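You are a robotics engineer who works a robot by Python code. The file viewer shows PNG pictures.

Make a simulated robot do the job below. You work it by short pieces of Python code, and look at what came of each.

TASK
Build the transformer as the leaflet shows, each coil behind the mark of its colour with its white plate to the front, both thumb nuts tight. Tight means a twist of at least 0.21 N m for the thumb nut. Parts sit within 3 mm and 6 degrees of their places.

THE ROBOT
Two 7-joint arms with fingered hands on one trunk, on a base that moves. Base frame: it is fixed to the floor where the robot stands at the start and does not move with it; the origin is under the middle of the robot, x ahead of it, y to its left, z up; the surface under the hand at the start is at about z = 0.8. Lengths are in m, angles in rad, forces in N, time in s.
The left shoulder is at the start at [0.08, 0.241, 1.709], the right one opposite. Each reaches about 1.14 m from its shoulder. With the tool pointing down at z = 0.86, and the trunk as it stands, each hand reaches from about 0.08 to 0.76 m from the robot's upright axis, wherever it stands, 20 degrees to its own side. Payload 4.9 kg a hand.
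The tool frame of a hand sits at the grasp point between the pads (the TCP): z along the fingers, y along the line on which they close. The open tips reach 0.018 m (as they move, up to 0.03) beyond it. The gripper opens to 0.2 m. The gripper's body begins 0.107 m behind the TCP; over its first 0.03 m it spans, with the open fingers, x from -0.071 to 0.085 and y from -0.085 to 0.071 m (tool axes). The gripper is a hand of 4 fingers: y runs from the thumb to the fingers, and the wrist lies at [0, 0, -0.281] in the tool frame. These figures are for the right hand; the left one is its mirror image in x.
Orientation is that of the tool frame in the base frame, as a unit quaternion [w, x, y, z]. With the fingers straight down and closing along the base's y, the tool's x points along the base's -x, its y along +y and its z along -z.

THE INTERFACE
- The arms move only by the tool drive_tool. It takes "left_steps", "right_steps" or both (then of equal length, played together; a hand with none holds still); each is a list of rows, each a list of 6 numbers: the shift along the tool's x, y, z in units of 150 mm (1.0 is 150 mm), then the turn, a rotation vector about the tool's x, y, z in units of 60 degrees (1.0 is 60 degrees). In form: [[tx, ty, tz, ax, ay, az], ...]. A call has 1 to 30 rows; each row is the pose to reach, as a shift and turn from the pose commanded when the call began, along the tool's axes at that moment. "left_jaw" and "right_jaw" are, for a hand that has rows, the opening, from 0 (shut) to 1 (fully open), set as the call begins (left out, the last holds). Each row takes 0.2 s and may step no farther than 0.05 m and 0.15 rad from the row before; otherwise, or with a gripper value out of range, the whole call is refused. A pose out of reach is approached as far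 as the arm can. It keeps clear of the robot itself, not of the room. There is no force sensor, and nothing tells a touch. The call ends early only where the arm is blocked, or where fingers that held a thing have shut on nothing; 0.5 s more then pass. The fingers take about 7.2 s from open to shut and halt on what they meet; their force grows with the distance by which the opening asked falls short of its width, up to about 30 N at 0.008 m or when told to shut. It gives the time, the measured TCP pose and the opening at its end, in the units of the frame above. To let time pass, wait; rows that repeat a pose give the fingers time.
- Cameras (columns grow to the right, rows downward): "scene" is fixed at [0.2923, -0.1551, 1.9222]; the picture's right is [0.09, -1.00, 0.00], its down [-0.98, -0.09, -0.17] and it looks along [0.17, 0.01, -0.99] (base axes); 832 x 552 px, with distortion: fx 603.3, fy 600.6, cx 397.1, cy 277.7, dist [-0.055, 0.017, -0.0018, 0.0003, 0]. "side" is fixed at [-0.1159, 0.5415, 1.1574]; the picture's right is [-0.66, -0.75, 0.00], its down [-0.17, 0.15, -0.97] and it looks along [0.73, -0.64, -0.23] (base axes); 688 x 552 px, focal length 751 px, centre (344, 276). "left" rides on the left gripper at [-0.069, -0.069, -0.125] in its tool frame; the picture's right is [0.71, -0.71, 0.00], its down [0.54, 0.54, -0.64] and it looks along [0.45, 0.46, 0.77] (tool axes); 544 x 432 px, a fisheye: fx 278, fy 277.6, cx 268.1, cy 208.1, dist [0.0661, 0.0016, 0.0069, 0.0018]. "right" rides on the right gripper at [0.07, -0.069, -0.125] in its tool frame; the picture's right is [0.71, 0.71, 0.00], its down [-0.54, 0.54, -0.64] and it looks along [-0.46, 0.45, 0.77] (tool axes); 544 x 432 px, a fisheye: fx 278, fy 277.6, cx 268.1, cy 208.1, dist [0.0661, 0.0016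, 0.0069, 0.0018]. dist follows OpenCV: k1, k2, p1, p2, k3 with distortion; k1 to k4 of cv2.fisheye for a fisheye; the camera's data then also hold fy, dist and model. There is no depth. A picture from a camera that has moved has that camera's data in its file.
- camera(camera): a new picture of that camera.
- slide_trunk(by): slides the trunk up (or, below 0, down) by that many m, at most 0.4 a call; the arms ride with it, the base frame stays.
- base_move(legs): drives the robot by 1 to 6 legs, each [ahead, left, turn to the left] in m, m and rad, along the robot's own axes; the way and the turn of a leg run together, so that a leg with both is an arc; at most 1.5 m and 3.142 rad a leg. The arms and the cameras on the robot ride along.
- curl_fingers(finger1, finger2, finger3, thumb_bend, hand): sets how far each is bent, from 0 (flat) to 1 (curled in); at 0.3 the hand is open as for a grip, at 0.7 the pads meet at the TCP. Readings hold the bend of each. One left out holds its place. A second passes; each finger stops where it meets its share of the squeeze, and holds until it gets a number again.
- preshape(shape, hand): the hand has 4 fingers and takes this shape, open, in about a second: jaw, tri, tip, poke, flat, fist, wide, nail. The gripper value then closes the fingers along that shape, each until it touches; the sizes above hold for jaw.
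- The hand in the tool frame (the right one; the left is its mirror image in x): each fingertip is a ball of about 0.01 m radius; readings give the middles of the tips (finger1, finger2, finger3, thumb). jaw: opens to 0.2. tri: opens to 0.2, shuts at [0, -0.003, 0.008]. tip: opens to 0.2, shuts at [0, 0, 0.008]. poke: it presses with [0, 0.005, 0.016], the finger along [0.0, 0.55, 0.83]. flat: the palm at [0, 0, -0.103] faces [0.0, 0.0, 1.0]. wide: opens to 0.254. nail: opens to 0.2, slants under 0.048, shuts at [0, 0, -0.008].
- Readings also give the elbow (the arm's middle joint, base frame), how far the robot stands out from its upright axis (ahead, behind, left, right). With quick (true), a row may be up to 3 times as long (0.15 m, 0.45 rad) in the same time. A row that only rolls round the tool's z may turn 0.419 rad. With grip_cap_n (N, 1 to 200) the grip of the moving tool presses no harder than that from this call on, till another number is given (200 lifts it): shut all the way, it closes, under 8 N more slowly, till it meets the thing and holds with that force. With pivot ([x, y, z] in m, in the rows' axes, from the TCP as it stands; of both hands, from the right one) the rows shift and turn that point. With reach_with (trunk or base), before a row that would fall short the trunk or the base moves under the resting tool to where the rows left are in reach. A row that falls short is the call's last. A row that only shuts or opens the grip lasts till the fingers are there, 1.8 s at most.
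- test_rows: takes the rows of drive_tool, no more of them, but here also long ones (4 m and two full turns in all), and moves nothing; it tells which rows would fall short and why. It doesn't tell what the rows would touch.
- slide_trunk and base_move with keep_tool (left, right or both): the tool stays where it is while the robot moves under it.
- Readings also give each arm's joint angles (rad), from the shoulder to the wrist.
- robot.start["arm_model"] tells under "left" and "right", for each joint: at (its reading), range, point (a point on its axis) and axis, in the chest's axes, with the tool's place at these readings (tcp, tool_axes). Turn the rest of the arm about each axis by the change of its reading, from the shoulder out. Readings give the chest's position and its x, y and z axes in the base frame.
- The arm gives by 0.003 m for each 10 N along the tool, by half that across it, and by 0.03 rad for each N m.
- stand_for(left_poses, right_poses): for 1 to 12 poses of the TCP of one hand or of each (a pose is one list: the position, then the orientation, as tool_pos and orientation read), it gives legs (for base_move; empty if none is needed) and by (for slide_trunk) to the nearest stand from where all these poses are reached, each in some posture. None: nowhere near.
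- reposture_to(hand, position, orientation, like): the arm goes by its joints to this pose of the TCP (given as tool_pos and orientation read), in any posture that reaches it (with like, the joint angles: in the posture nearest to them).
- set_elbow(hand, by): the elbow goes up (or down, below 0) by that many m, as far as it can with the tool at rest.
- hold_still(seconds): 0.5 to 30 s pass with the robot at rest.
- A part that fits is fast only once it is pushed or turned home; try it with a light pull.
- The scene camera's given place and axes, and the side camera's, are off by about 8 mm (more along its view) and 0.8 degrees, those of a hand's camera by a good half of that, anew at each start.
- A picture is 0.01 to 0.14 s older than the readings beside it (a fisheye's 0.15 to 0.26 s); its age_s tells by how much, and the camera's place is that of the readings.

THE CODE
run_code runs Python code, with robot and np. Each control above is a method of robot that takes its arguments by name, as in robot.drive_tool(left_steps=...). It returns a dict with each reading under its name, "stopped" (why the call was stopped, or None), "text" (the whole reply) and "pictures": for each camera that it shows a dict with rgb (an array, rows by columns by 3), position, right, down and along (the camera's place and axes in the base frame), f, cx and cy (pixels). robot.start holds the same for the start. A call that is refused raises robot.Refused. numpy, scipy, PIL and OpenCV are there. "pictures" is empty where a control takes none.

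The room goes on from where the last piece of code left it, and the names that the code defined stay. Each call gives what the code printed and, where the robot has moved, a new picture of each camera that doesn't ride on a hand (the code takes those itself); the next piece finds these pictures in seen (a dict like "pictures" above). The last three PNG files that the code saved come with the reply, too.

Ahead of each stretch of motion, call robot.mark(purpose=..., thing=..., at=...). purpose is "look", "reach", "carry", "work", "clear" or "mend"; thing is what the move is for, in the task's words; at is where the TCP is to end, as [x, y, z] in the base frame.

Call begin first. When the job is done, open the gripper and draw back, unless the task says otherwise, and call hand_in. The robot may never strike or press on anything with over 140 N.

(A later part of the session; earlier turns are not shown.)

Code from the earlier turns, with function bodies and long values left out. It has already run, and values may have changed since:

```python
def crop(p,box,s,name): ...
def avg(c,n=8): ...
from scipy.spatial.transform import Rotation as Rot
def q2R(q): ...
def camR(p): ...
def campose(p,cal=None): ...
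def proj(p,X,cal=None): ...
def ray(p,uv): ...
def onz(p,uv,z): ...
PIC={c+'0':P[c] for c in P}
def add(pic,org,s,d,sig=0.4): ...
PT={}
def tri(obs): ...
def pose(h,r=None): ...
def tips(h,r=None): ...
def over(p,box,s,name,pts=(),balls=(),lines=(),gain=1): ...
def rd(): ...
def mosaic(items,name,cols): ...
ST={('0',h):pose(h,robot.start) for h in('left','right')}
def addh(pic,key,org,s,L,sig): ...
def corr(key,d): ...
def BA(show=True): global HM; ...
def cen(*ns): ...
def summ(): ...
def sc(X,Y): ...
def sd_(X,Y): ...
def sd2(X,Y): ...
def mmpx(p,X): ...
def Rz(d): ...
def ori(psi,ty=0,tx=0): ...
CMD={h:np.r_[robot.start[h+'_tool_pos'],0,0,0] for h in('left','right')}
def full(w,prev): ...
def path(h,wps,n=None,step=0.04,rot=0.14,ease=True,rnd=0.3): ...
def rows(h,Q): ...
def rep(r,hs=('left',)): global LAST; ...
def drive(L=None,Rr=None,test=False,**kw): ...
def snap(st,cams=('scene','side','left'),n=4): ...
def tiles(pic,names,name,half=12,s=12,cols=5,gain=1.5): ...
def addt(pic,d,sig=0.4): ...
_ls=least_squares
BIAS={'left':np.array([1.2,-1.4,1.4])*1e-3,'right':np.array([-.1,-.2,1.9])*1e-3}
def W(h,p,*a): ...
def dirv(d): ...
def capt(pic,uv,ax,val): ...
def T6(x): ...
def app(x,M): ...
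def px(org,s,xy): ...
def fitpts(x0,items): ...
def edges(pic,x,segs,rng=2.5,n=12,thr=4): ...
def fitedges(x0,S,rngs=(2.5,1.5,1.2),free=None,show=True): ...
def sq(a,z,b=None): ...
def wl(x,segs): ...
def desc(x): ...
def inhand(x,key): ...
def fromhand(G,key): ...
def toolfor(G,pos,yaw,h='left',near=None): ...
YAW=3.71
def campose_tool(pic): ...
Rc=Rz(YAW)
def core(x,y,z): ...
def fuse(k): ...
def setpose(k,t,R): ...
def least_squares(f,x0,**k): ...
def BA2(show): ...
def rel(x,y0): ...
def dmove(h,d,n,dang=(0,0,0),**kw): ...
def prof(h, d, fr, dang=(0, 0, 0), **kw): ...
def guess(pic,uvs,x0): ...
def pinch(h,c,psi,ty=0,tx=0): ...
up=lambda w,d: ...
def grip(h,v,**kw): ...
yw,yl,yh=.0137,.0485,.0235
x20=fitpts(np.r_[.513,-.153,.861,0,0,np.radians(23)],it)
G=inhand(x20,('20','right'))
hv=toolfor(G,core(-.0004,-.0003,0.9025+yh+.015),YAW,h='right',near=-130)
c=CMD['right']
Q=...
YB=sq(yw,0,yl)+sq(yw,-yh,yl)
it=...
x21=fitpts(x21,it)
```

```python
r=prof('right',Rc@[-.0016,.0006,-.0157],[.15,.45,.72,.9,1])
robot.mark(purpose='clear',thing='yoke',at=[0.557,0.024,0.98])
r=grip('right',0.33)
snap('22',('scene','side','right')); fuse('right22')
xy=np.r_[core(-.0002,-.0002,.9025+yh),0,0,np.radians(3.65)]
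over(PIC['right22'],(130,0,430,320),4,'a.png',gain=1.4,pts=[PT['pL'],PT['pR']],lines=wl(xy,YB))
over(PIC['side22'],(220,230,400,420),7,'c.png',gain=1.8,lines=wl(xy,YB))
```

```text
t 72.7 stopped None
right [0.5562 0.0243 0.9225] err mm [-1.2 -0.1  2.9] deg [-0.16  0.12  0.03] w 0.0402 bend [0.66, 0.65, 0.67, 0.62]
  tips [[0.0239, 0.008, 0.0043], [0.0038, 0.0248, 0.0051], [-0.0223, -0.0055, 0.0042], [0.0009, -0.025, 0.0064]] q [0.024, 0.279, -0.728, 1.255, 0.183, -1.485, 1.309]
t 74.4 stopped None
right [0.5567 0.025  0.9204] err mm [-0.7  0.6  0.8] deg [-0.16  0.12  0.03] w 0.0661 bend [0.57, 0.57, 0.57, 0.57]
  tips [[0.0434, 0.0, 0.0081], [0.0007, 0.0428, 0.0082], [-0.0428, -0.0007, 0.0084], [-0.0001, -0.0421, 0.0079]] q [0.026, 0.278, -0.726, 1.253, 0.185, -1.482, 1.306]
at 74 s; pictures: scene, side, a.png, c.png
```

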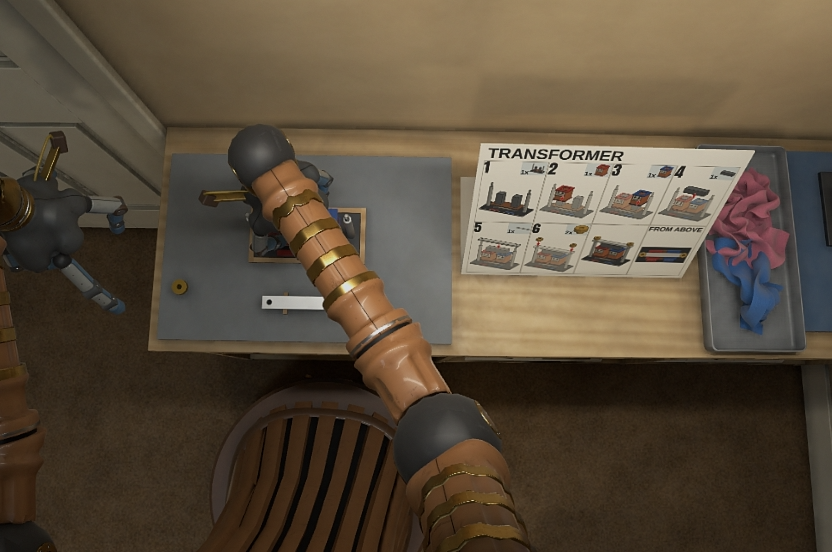

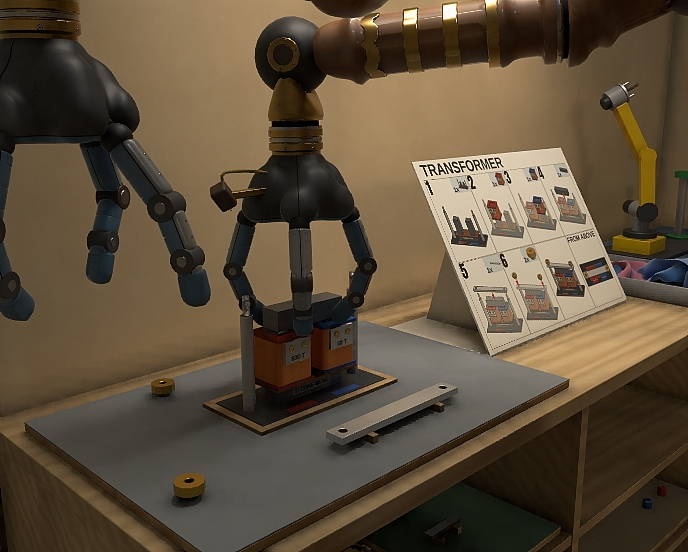

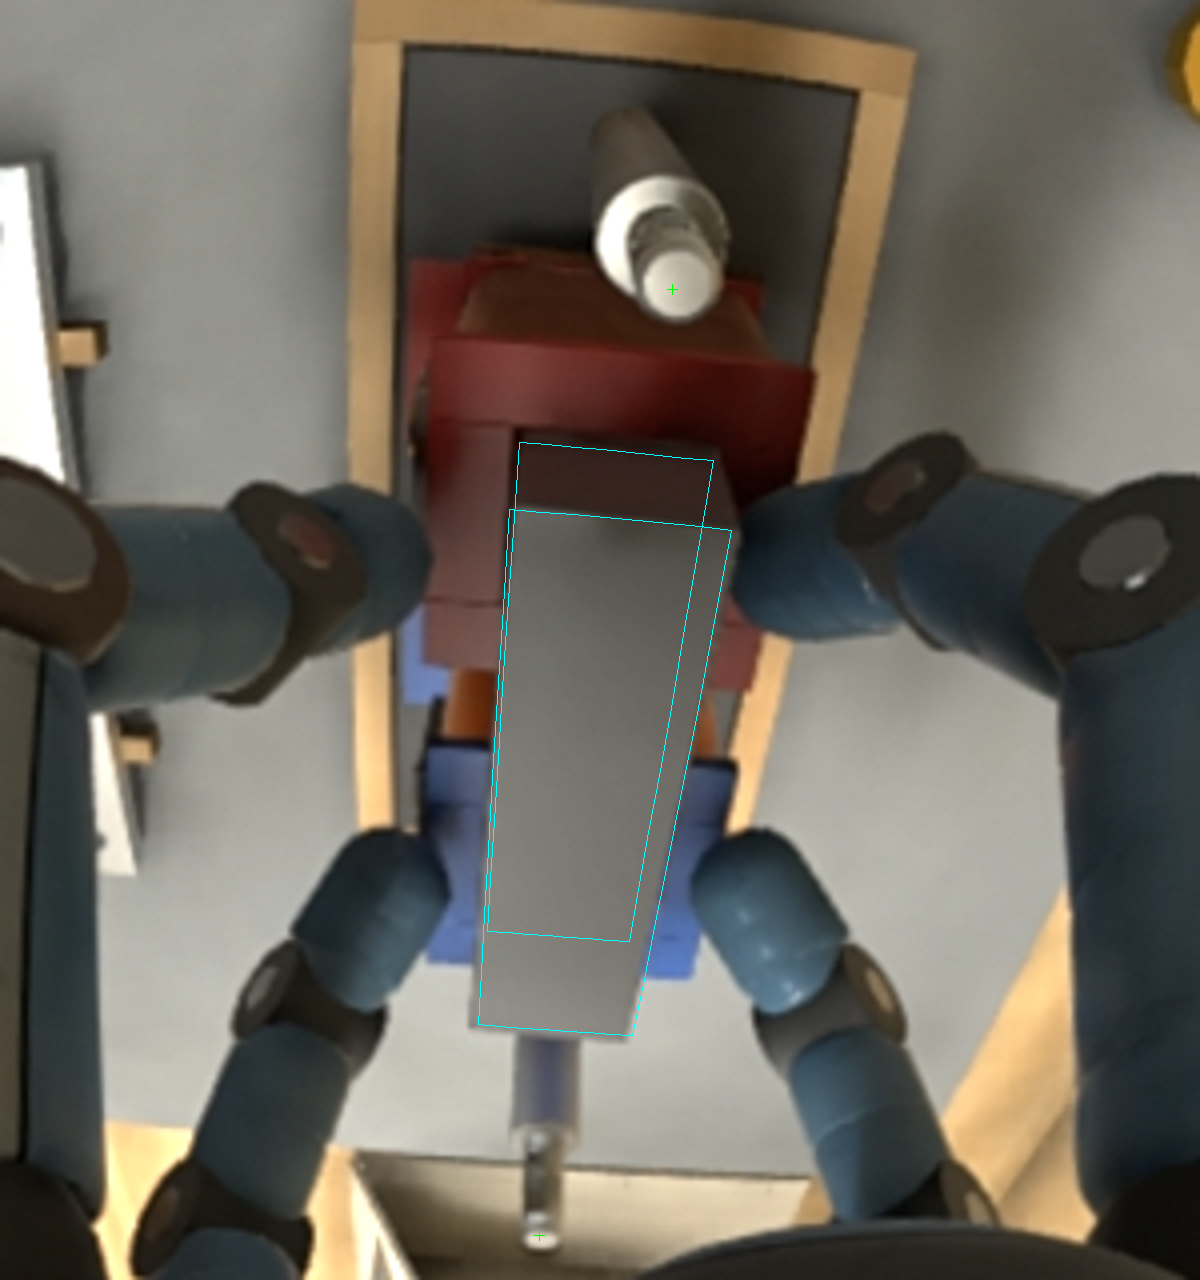

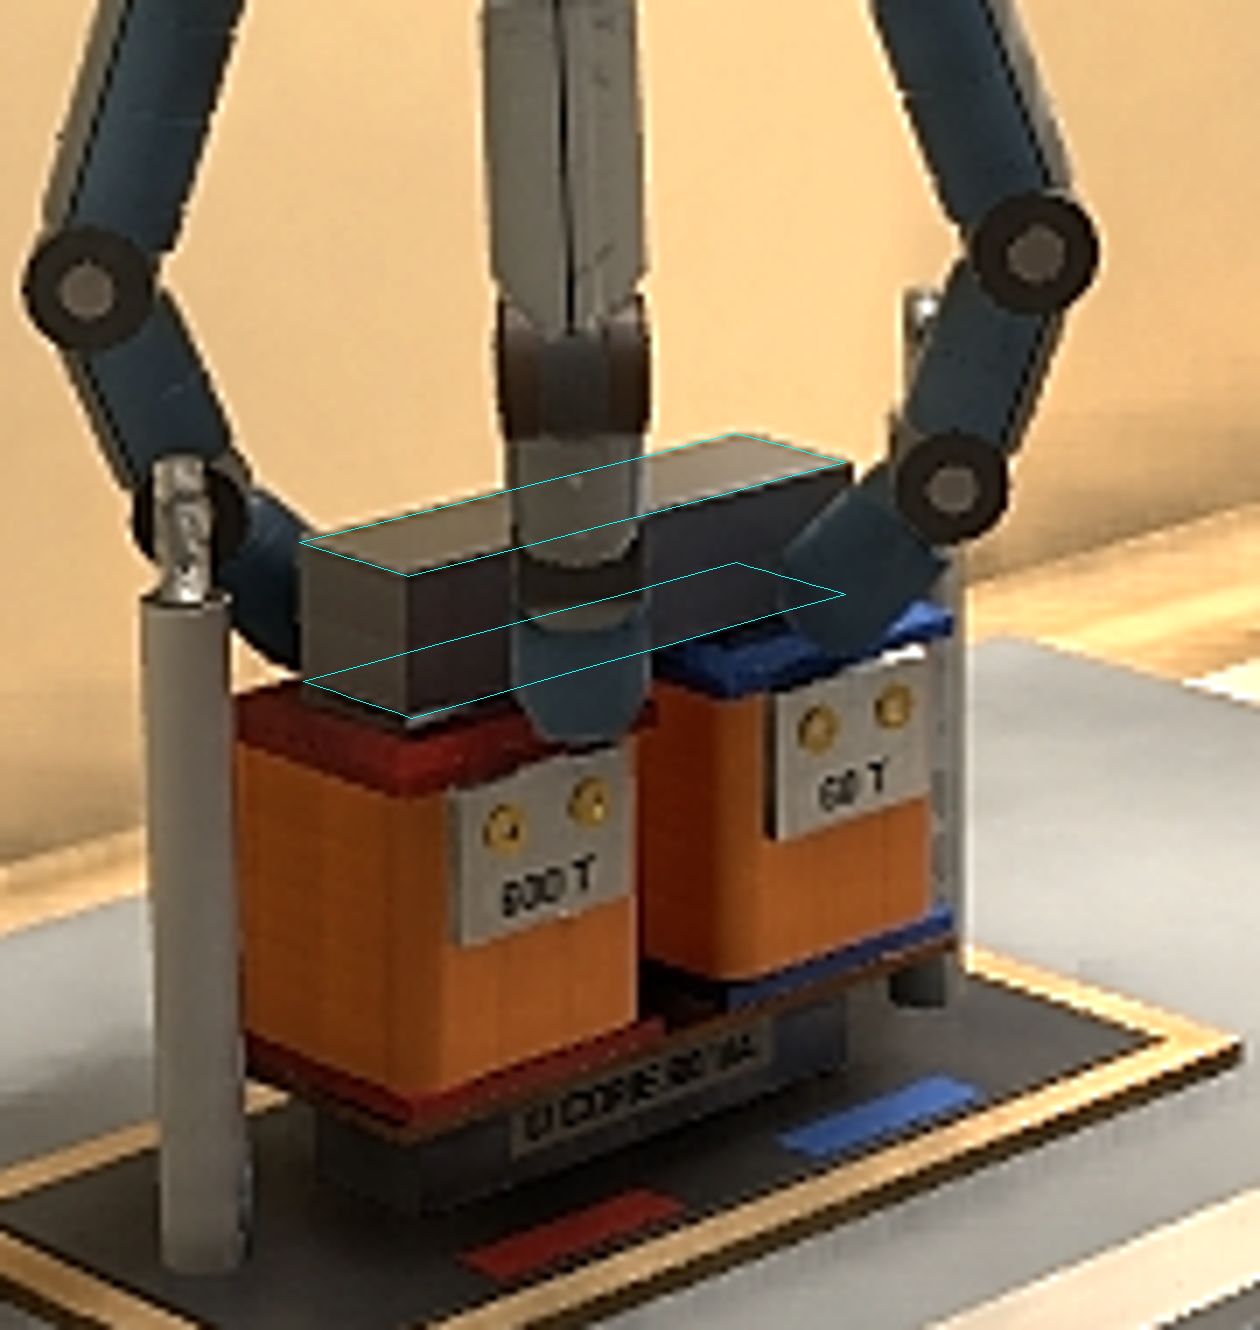

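```python
bc=cen('hL','hR'); c=CMD['right']
BIAS['right']=np.array([-.7,.3,1.0])*1e-3
g=np.array([bc[0],bc[1],0.8322])
Q=path('right',[[c[0],c[1],0.985],W('right',[g[0],g[1],0.975],-129,0,0),W('right',g,-129,0,0)],rnd=0.33,step=.03)
Q=np.r_[Q[:-1],[Q[-1]+[0,0,.004,0,0,0]],Q[-1:]]
print(Q[:,:3])
robot.mark(purpose='reach',thing='clamp bar',at=[float(v) for v in g])
r=drive(None,Q,right_jaw=0.3,grip_cap_n=15)
snap('23',('scene','side','right')); fuse('right23')
over(PIC['right23'],(0,0,544,432),2.5,'a.png',gain=1.1,pts=[PT[n] for n in PT if n[:2] in('fr','fi','pL','pR','hL','hR','ba')],balls=tips('right'))
over(PIC['side23'],(240,290,480,470),6,'c.png',gain=1.8,balls=tips('right'),lines=wl(xy,YB))
```

```text
[[ 0.5574  0.0244  0.9338]
 [ 0.5574  0.0244  0.962 ]
 [ 0.5404  0.0203  0.9806]
 [ 0.513   0.0136  0.9811]
 [ 0.4856  0.007   0.9788]
 [ 0.4585  0.0004  0.9746]
 [ 0.4376 -0.0047  0.9574]
 [ 0.4311 -0.0063  0.9302]
 [ 0.4309 -0.0064  0.9019]
 [ 0.4309 -0.0064  0.8736]
 [ 0.4309 -0.0064  0.8453]
 [ 0.4309 -0.0064  0.8352]
 [ 0.4309 -0.0064  0.8312]]
t 77.3 stopped None
right [ 0.4297 -0.0078  0.8325] err mm [-1.2 -1.4  1.3] deg [0.05 0.15 0.44] w 0.0611 bend [0.58, 0.58, 0.58, 0.58]
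  tips [[0.0395, -0.0002, 0.0076], [-0.0004, 0.0389, 0.008], [-0.0404, -0.0009, 0.0068], [-0.0001, -0.0394, 0.0088]] q [0.117, -0.033, -0.675, 1.335, -0.019, -1.309, 1.239]
at 77 s; pictures: scene, side, a.png, c.png
```

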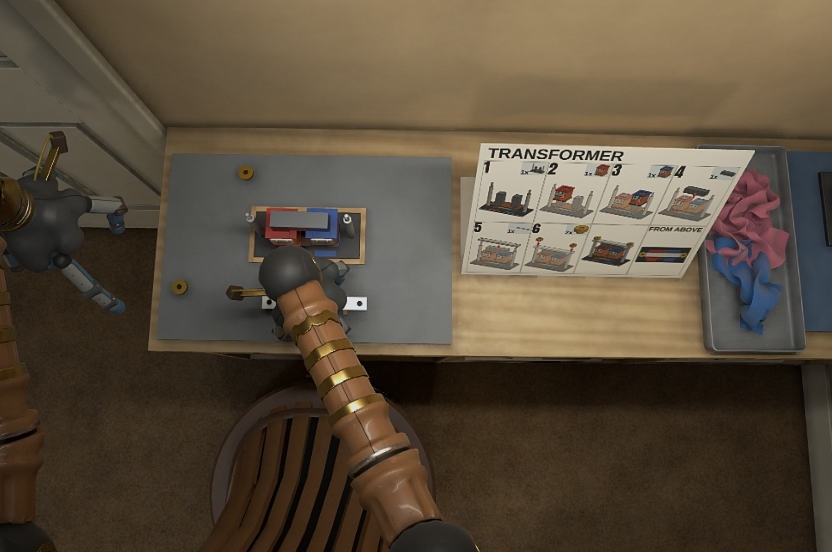

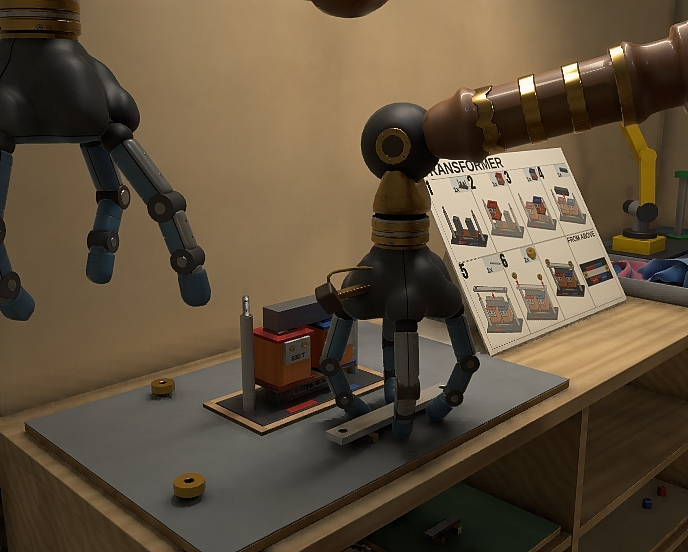

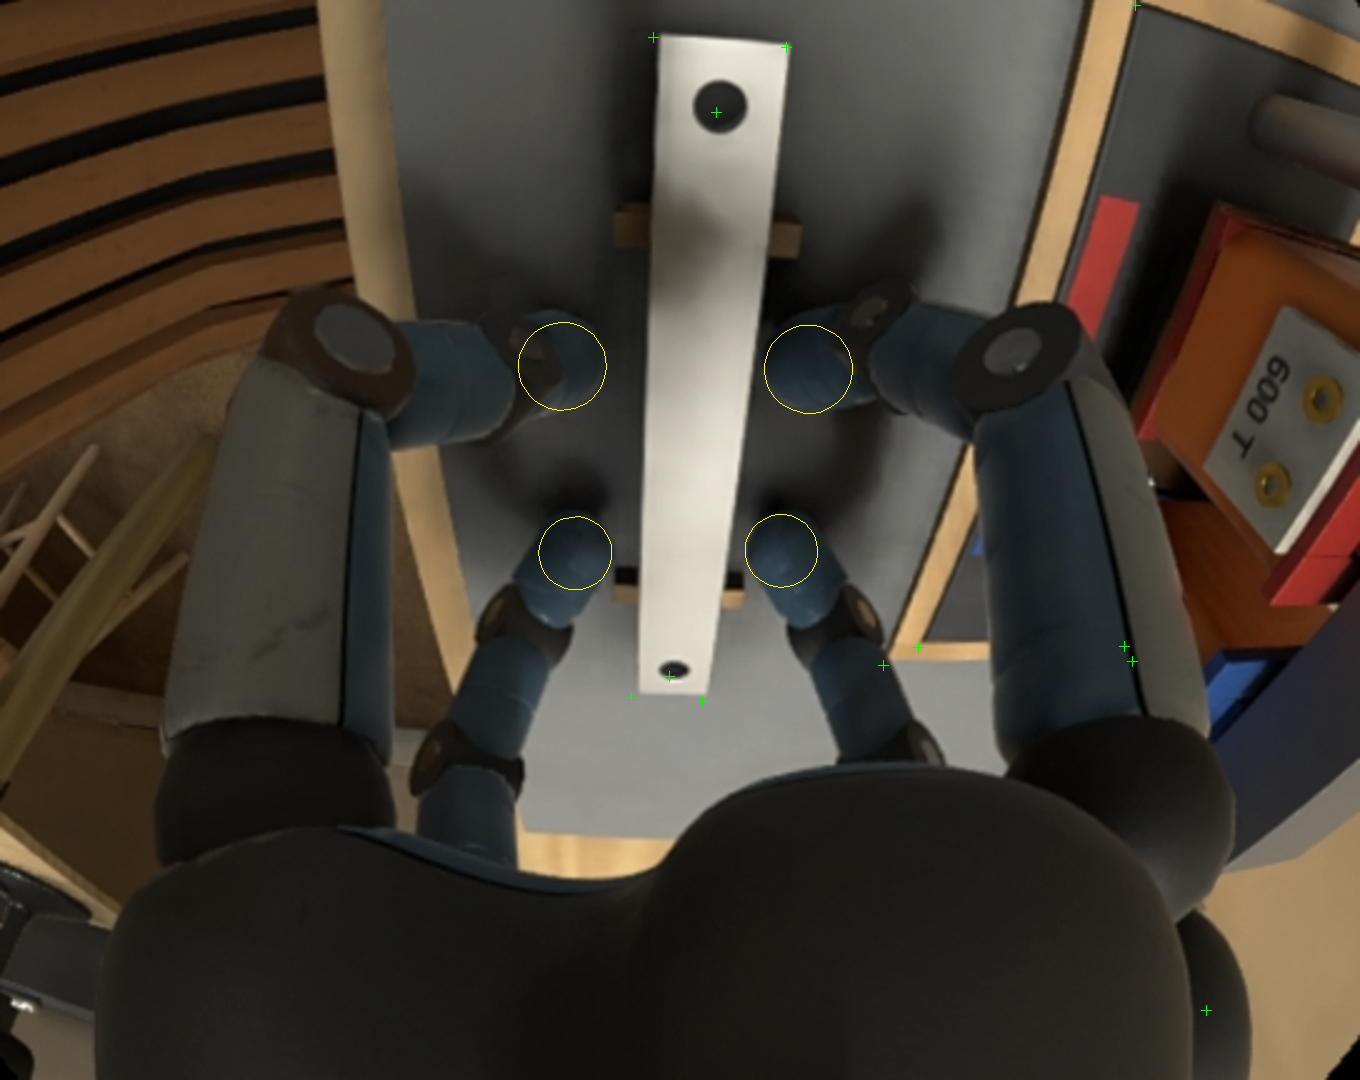

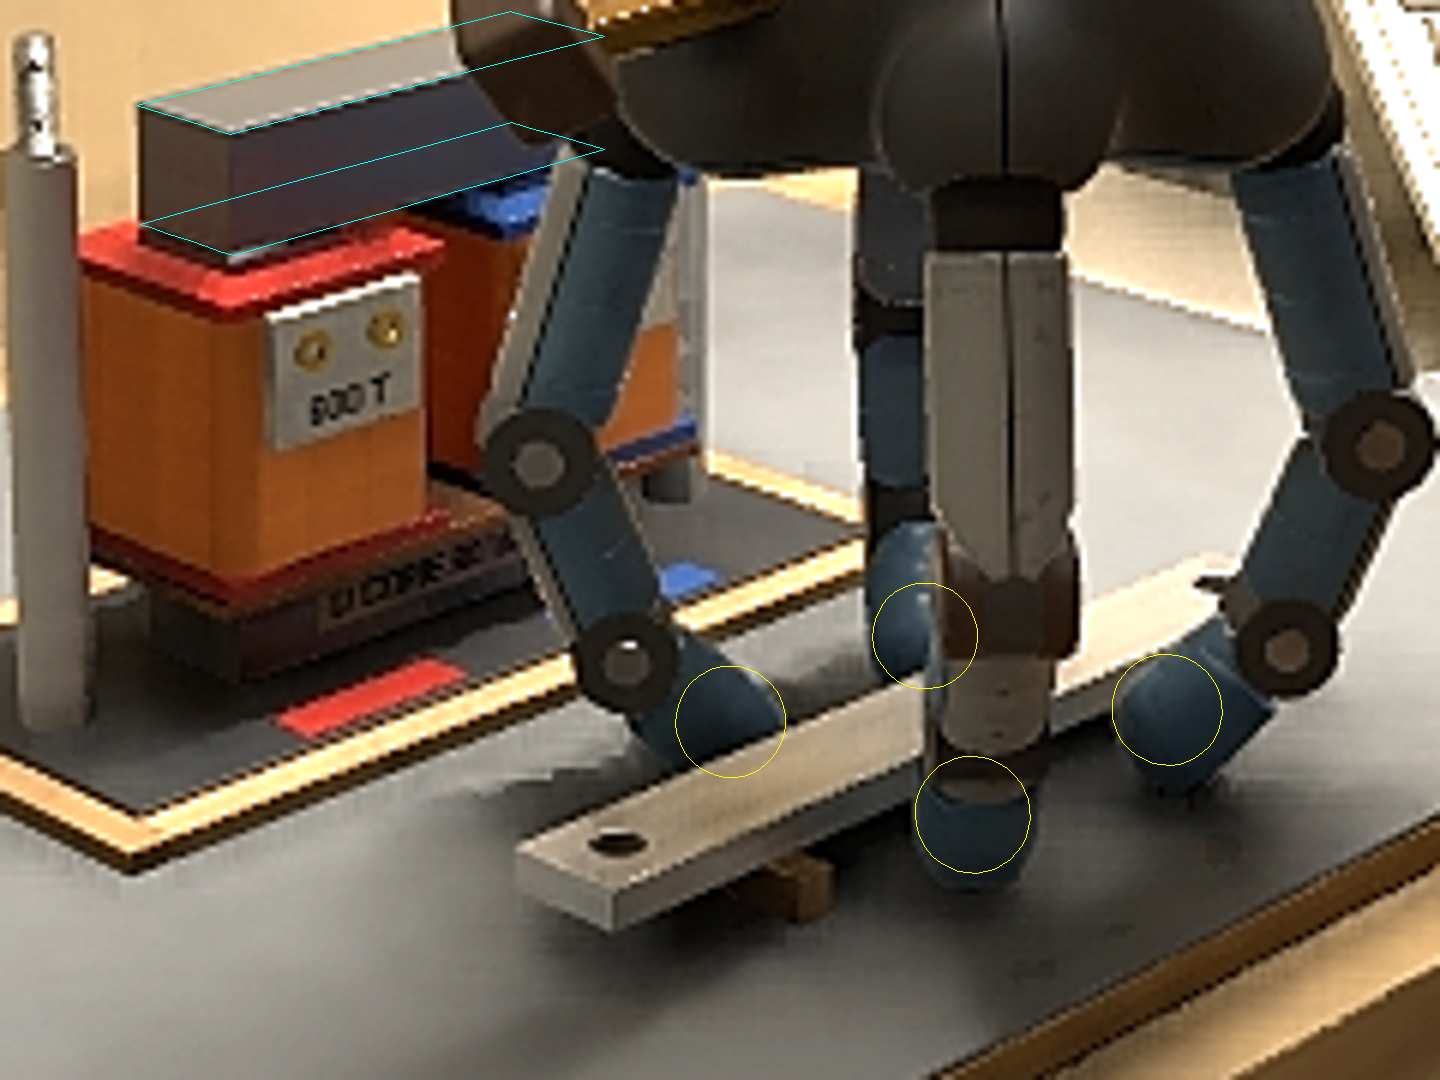

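```python
r=drive(None,np.array([CMD['right']+[.0012,.0015,-.0006,0,0,0]]*7),right_jaw=0)
robot.mark(purpose='carry',thing='clamp bar',at=[0.559,0.021,0.938])
r=prof('right',[0,0,.022],[.1,.4,.78,1])
snap('24',('scene','side','right')); fuse('right24')
over(PIC['right24'],(170,0,380,300),4.5,'a.png',gain=1.1)
over(PIC['side24'],(300,320,480,470),7,'c.png',gain=1.6)
```

```text
t 79.2 stopped None
right [ 0.4296 -0.005   0.8303] err mm [-2.5 -0.1 -0.3] deg [0.16 0.2  0.44] w 0.0353 bend [0.66, 0.67, 0.66, 0.63]
  tips [[0.0219, 0.0074, 0.0052], [0.0042, 0.0207, 0.0049], [-0.0228, -0.0049, 0.0047], [0.0004, -0.0234, 0.007]] q [0.112, -0.028, -0.679, 1.326, -0.016, -1.304, 1.248]
t 80.4 stopped None
right [ 0.4295 -0.0051  0.8547] err mm [-2.6 -0.2  2.1] deg [0.11 0.31 0.18] w 0.0356 bend [0.66, 0.66, 0.66, 0.63]
  tips [[0.0222, 0.006, 0.0054], [0.0044, 0.0224, 0.0063], [-0.023, -0.0045, 0.005], [0.0004, -0.0234, 0.007]] q [0.119, -0.052, -0.667, 1.407, -0.031, -1.363, 1.23]
at 80 s; pictures: scene, side, a.png, c.png
```

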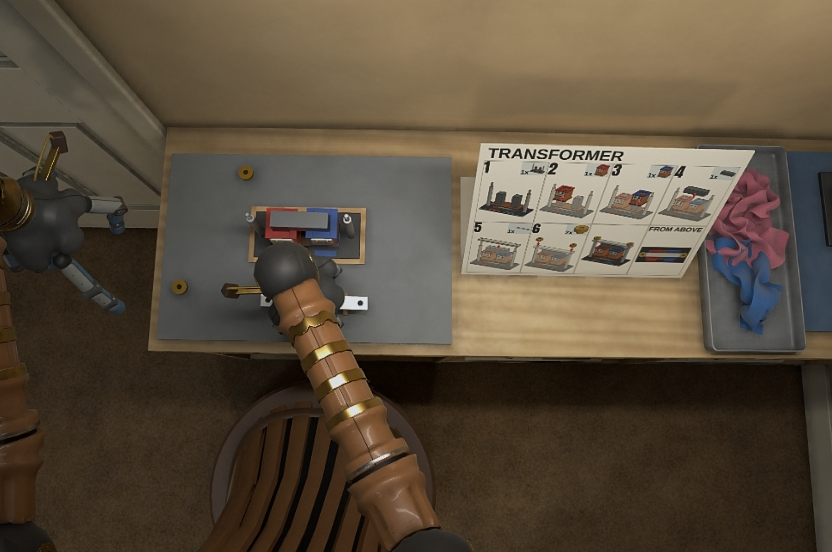

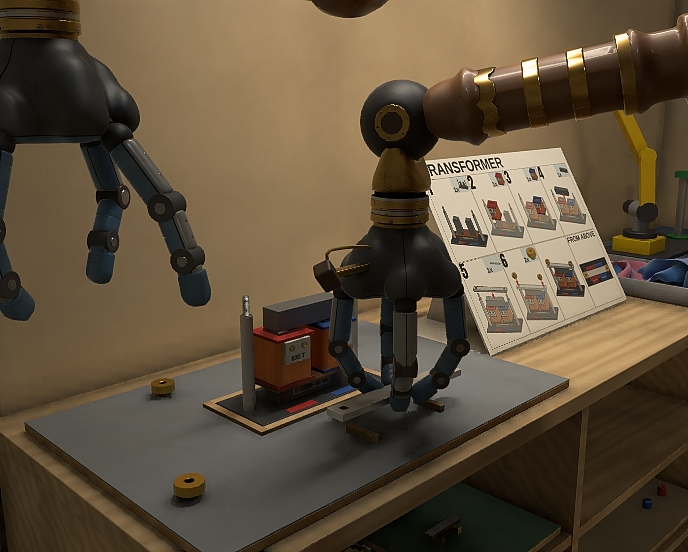

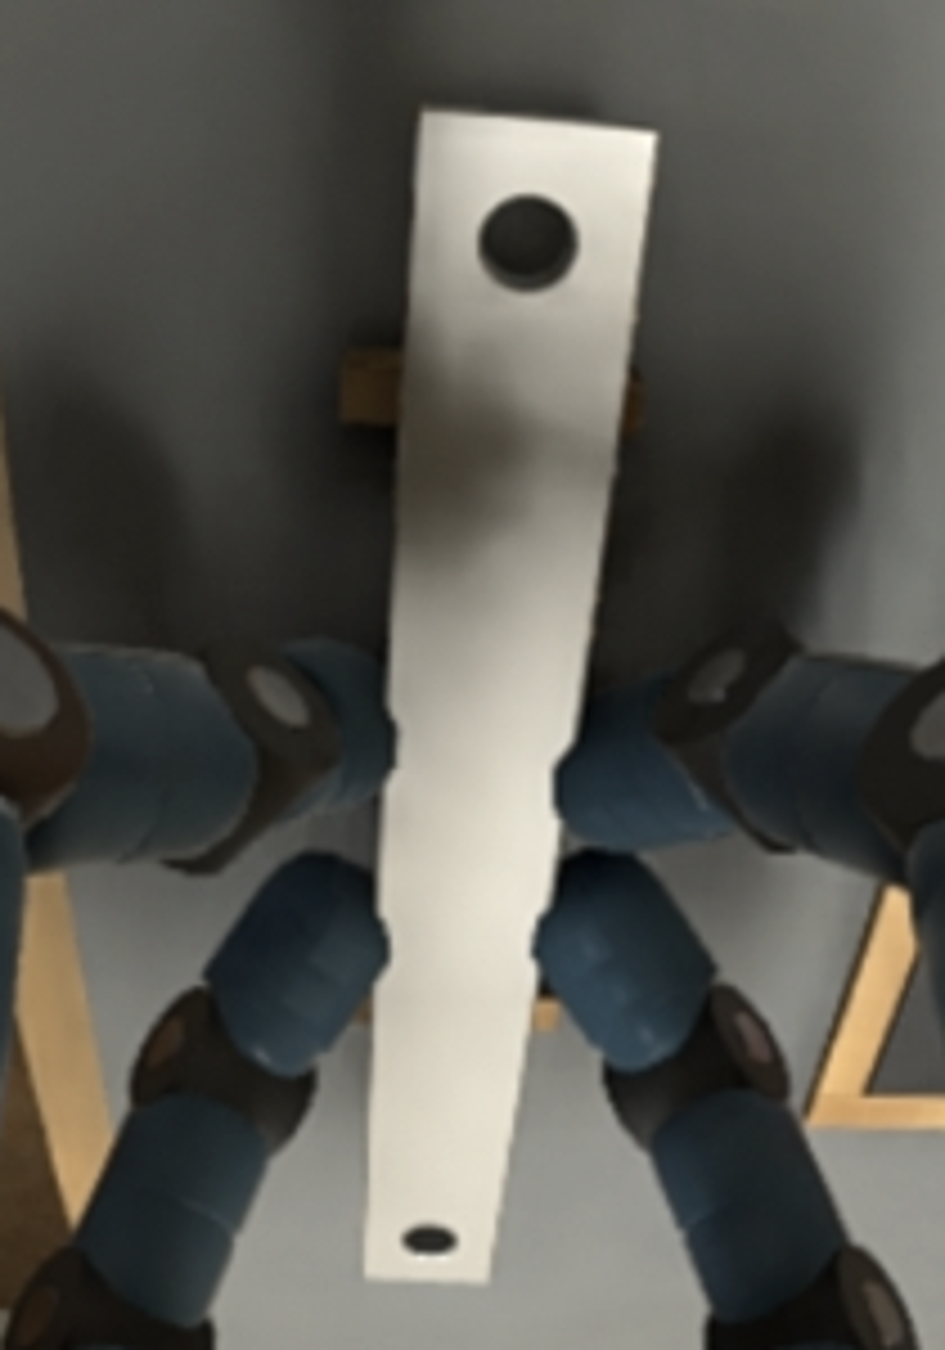

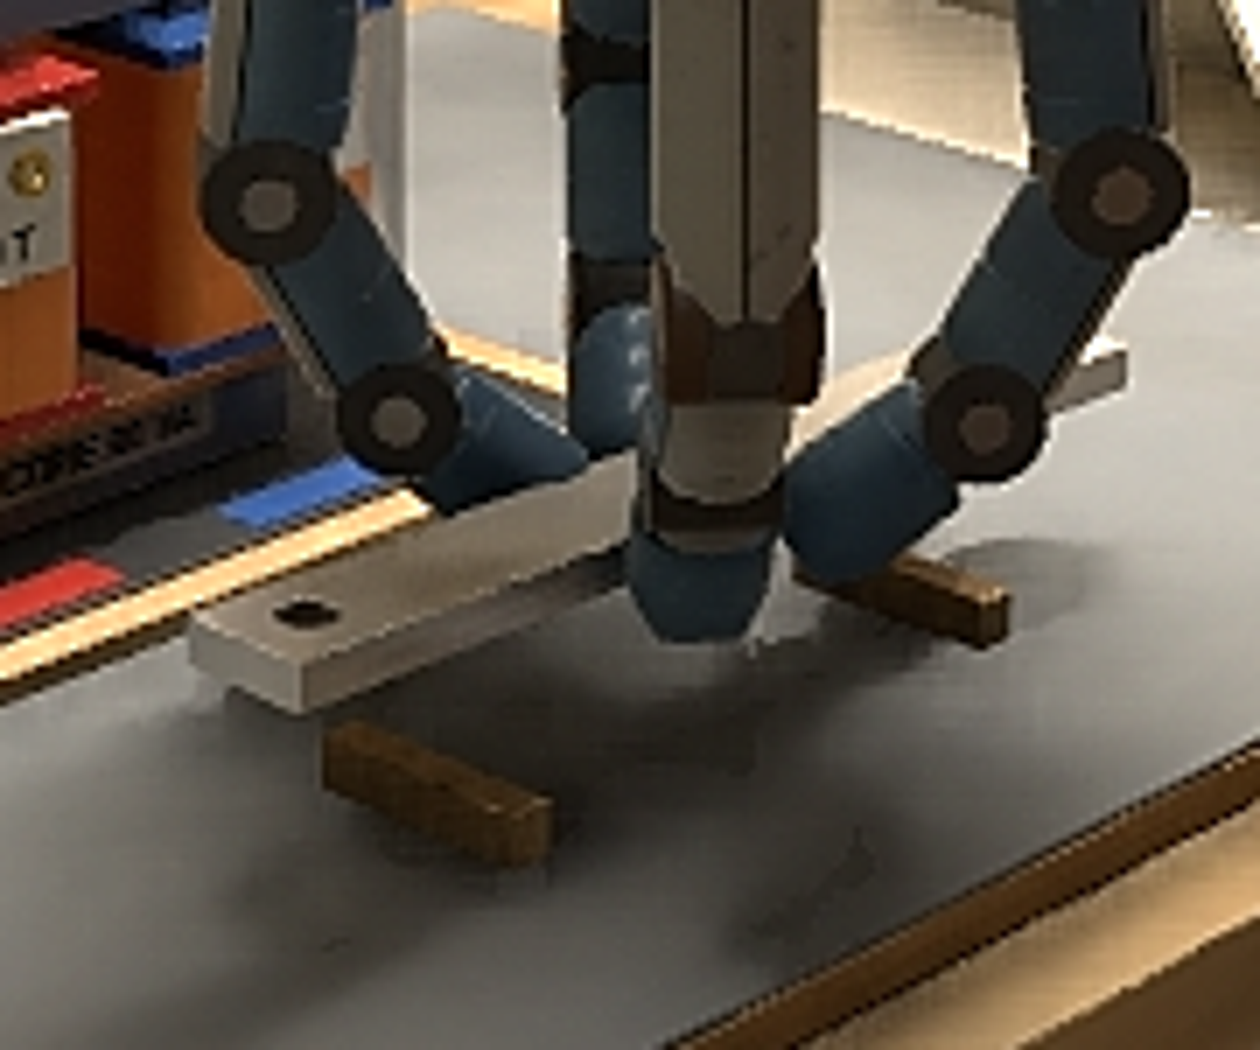

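```python
bw,bl,bh,bt=.0116,.0955,.0819,.008
BM=[(-bw,bl,0),(bw,bl,0),(bw,-bl,0),(-bw,-bl,0),(0,bh,0),(0,-bh,0)]
it=[('right24',BM,px((170,0),4.5,[(421,107),(660,131),(490,1283),(364,1278),(528,243),(429,1239)])),
    ('side24',[(-bw,bl,0),(bw,bl,0),(0,bh,0),(-bw,-bl,0),(-bw,bl,-bt),(-bw,-bl,-bt)],px((300,320),7,[(303,666),(189,622),(306,612),(1128,352),(303,716),(1128,388)]))]
x24=fitpts(np.r_[.43,-.006,.853,0,0,.06],it); desc(x24)
G=inhand(x24,('24','right')); print(G)
YAW=3.63; Rc=Rz(YAW)
BIAS['right']=np.array([0,0,1.5])*1e-3
hv=toolfor(G,core(0,0,0.9486+bt+.007),YAW,h='right',near=-130); hv[:3]-=BIAS['right']; print(hv)
c=CMD['right']
Q=path('right',[[c[0]+.01,c[1]+.003,1.0,hv[3],hv[4]/2,hv[5]/2],np.r_[hv[0],hv[1],1.0,hv[3:]],hv],rnd=0.33,step=.026,rot=.1)
r=drive(None,Q)
snap('25',('scene','side','right')); fuse('right25')
x25=fromhand(G,('25','right'))
over(PIC['right25'],(130,0,460,300),4.5,'a.png',gain=1.1)
over(PIC['side25'],(210,230,400,350),8,'c.png',gain=1.6)
over(PIC['scene25'],(220,180,390,270),8,'b.png',gain=1.2)
```

```text
pt res 1.67
pos [ 0.4293 -0.0088  0.851 ] yaw 2.59 axis lean x,y deg [-1.01 -0.4 ]
(array([-0.0018,  0.0023,  0.0032]), array([[ 0.6611,  0.7501, -0.0172],
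       [ 0.75  , -0.6613, -0.014 ],
       [-0.0218, -0.0037, -0.9998]]))
[   0.558     0.0242    0.9653 -127.766    -0.9836    0.7994]
t 83.3 stopped None
right [0.5566 0.0239 0.9652] err mm [-1.4 -0.3 -0.1] deg [-0.11 -0.16 -0.02] w 0.0357 bend [0.66, 0.66, 0.66, 0.63]
  tips [[0.0222, 0.006, 0.0054], [0.0044, 0.0224, 0.0063], [-0.023, -0.0028, 0.0058], [0.0006, -0.0243, 0.0056]] q [0.072, 0.265, -0.747, 1.382, 0.185, -1.595, 1.319]
at 83 s; pictures: scene, side, a.png, c.png, b.png
```

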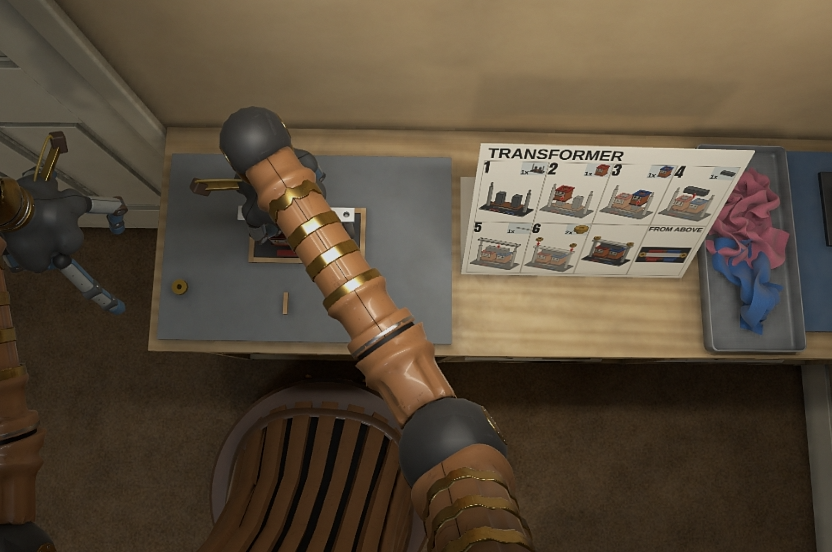

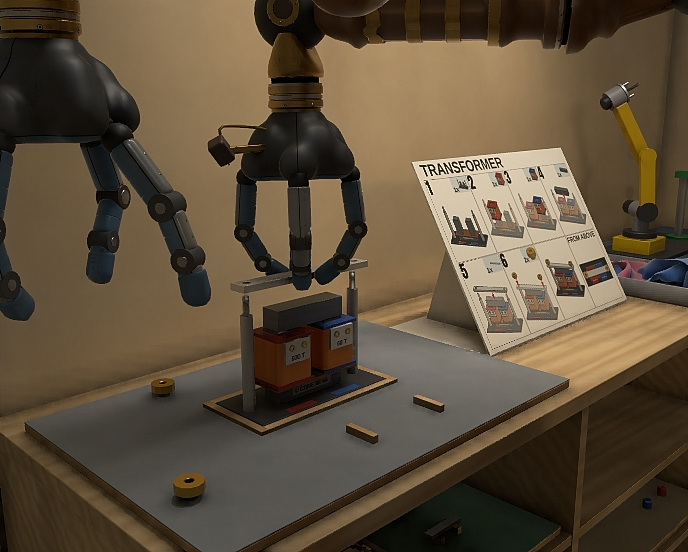

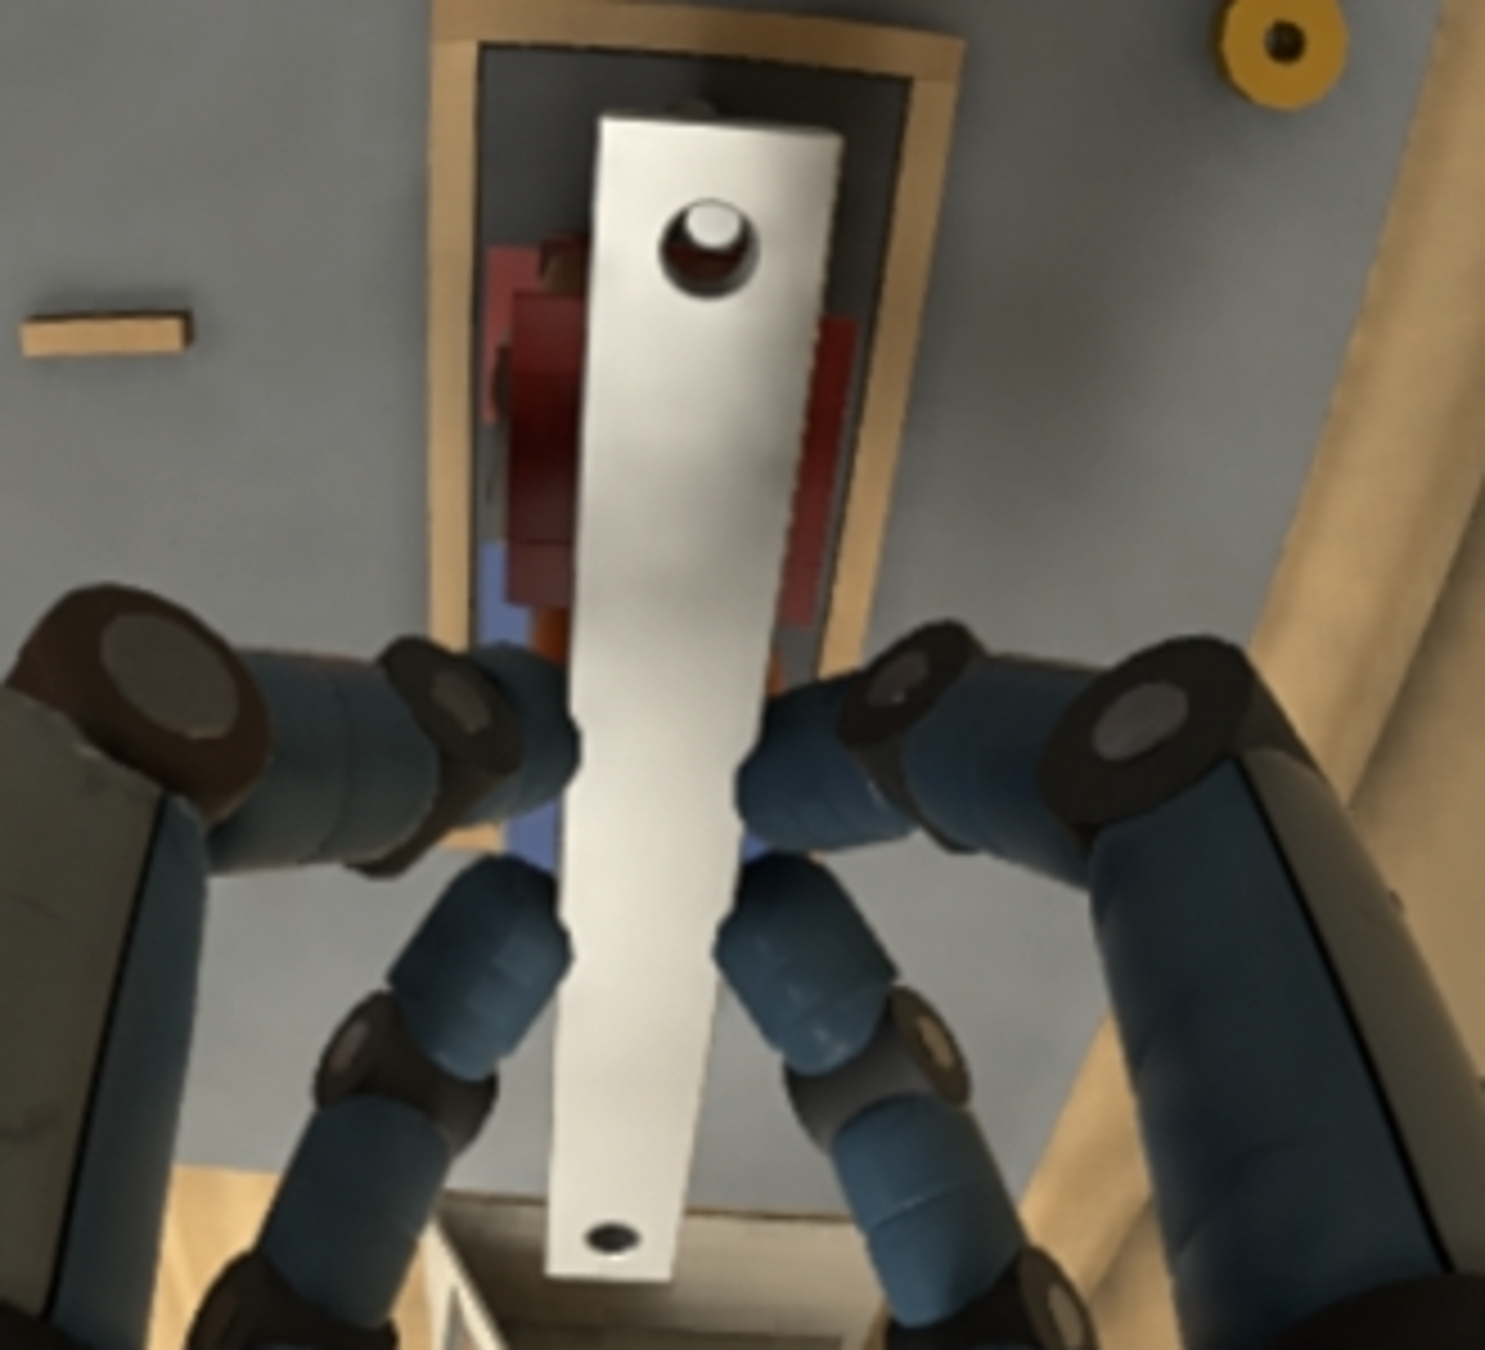

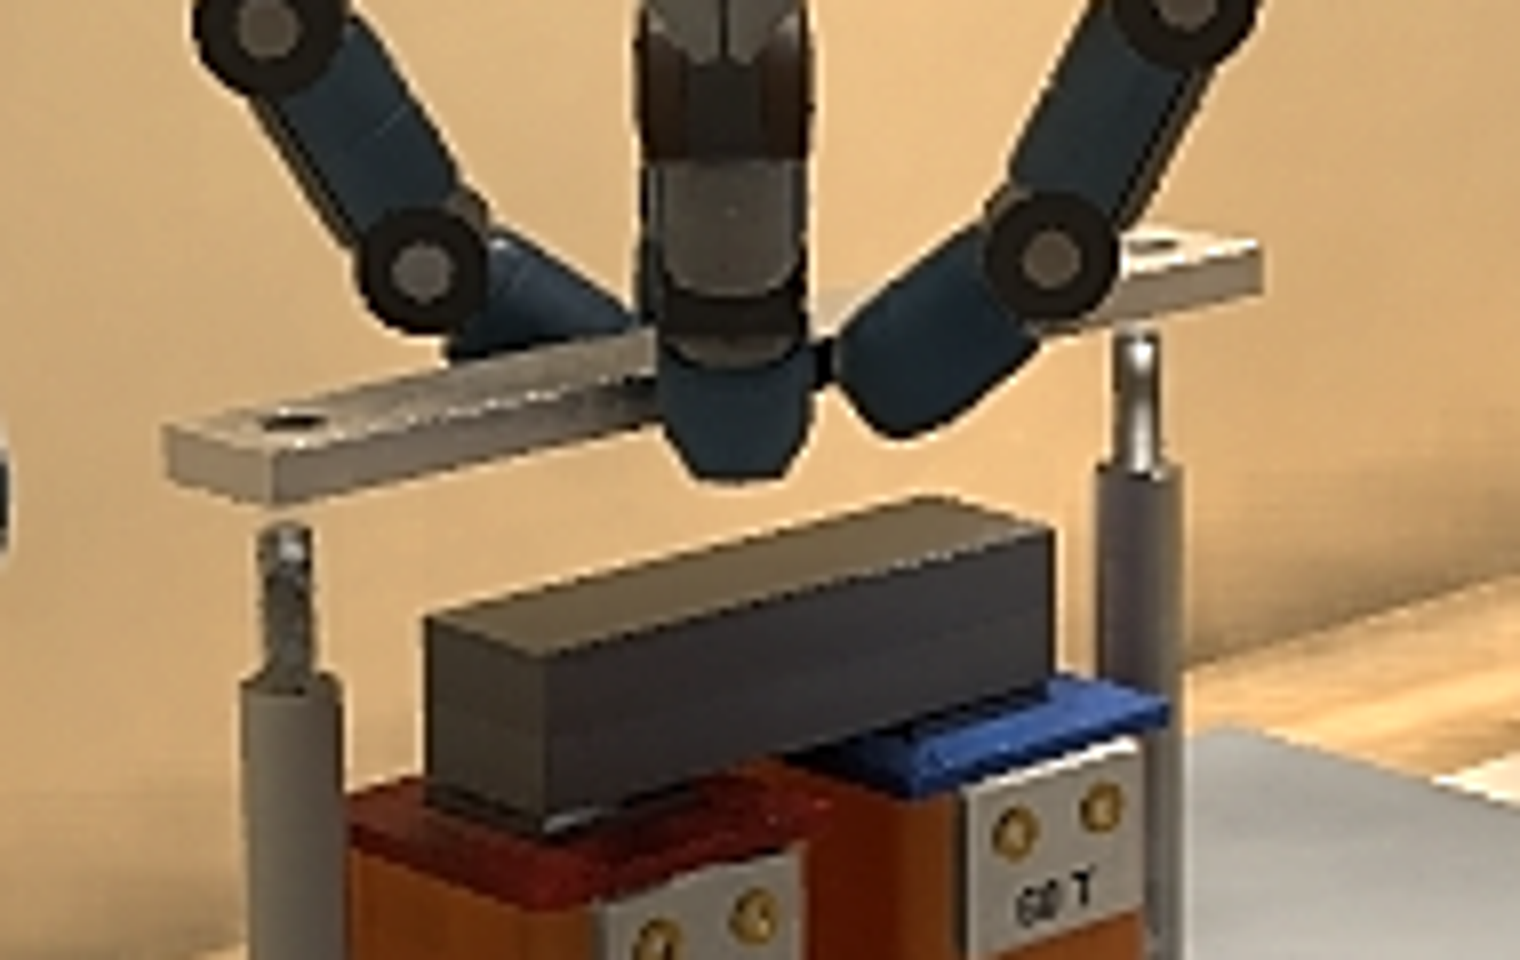

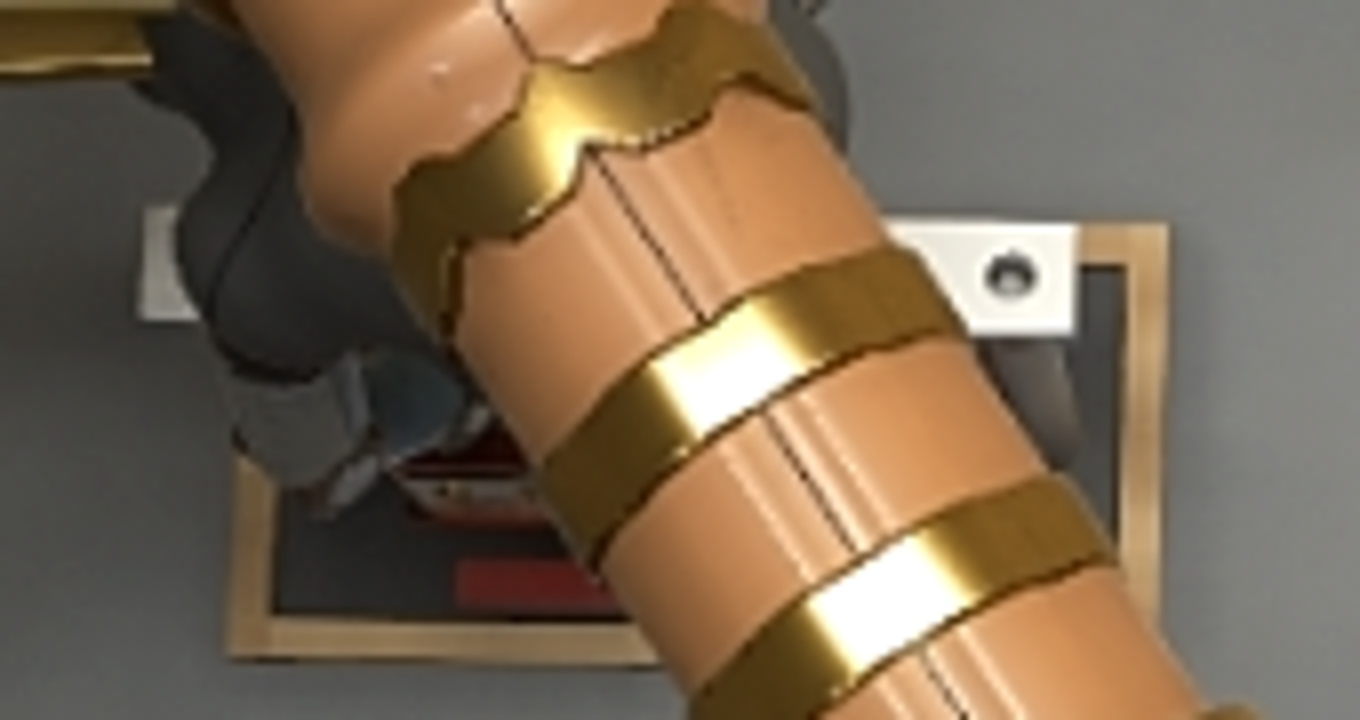

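```python
def resect(pic,X,uv,w=None):
    p=PIC[pic]; t0,Rr=ST[(p['st'],p['cam'])]; X=np.array(X); w=np.ones(len(X)) if w is None else np.array(w,float)
    def f(d):
        setpose(pic,t0+d[:3],Rot.from_rotvec(d[3:]).as_matrix()@Rr)
        return np.r_[((proj(p,X)-uv)*w[:,None]).ravel()/0.5,d[:3]/.0008,d[3:]/.002]
    s=_ls(f,np.zeros(6),x_scale=1e-3); f(s.x); print('resect',s.x,np.abs(proj(p,X)-uv).max(1).round(1)); ST[(p['st']+'c',p['cam'])]=p['tool']
resect('right25',[PT[n] for n in('pL','fiNL','fiFL','frFL','nA')],px((130,0),4.5,[(714,222),(479,42),(914,76),(966,41),(1286,42)]),[2,1,1,1,1])
it=[('right25',BM,px((130,0),4.5,[(600,114),(843,134),(671,1282),(546,1275),(709,248),(612,1237)])),
    ('side25',[(-bw,bl,0),(bw,bl,0),(0,bh,0),(0,-bh,0),(-bw,-bl,0),(-bw,bl,-bt),(-bw,-bl,-bt)],px((210,230),8,[(272,450),(164,428),(291,422),(1149,245),(1262,243),(274,508),(1262,293)])),
    ('scene25',[(0,-bh,0),(bw,-bl,0),(-bw,-bl,0),(bw,bl,0),(-bw,bl,0)],px((220,180),8,[(1010,276),(1078,222),(1074,335),(143,208),(138,320)]))]
x25=fitpts(x25,it); desc(x25)
for n,y in(('pL',bh),('pR',-bh)): print(n,Rc.T@(app(x25,[0,y,-bt])[0]-PT[n])*1000)
print(Rc.T@(tri([(PIC['right25'],it[0][2][4]),(PIC['side25'],it[1][2][2])])-PT['pL'])*1000)
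print(Rc.T@(tri([(PIC['right25'],it[0][2][5]),(PIC['side25'],it[1][2][3]),(PIC['scene25'],it[2][2][0])])-PT['pR'])*1000)
print((proj(PIC['side25'],[PT['pL'],PT['pR']])+.5-[210,230])*8)
```

```text
resect [ 0.0007 -0.0002 -0.0004 -0.0023  0.0028 -0.0006] [0.2 0.2 1.1 0.6 0.2]
pt res 1.35
pos [0.5578 0.02   0.9628] yaw 3.67 axis lean x,y deg [ 1.16 -0.4 ]
pL [-1.2705 -1.2537  6.9538]
pR [-1.0952 -1.2418  5.3868]
[-1.1314 -0.6939 14.9938]
[-1.066  -1.4955 13.3087]
[[ 285.4139  528.8167]
 [1135.9771  329.6068]]
at 83 s; pictures: none, as the robot has not moved
```

```python
G=inhand(x25,('25c','right'))
r=prof('right',Rc@[.0011,.0012,-.012],[.08,.25,.45,.65,.85,1])
snap('26',('scene','side','right')); fuse('right26')
x26=fromhand(G,('26','right')); BB=sq(bw,0,bl)
over(PIC['right26'],(170,0,380,300),4,'a.png',gain=1.1,lines=wl(x26,BB))
over(PIC['side26'],(210,230,400,350),8,'c.png',gain=1.6,lines=wl(x26,BB))
```

```text
t 85.0 stopped None
right [0.5574 0.0258 0.9544] err mm [-1.7  0.3  1.1] deg [ 0.04 -0.21 -0.03] w 0.0356 bend [0.66, 0.66, 0.66, 0.63]
  tips [[0.0222, 0.006, 0.0054], [0.0036, 0.0229, 0.0058], [-0.023, -0.0028, 0.0058], [0.0006, -0.0243, 0.0056]] q [0.058, 0.272, -0.745, 1.346, 0.188, -1.564, 1.325]
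at 85 s; pictures: scene, side, a.png, c.png
```

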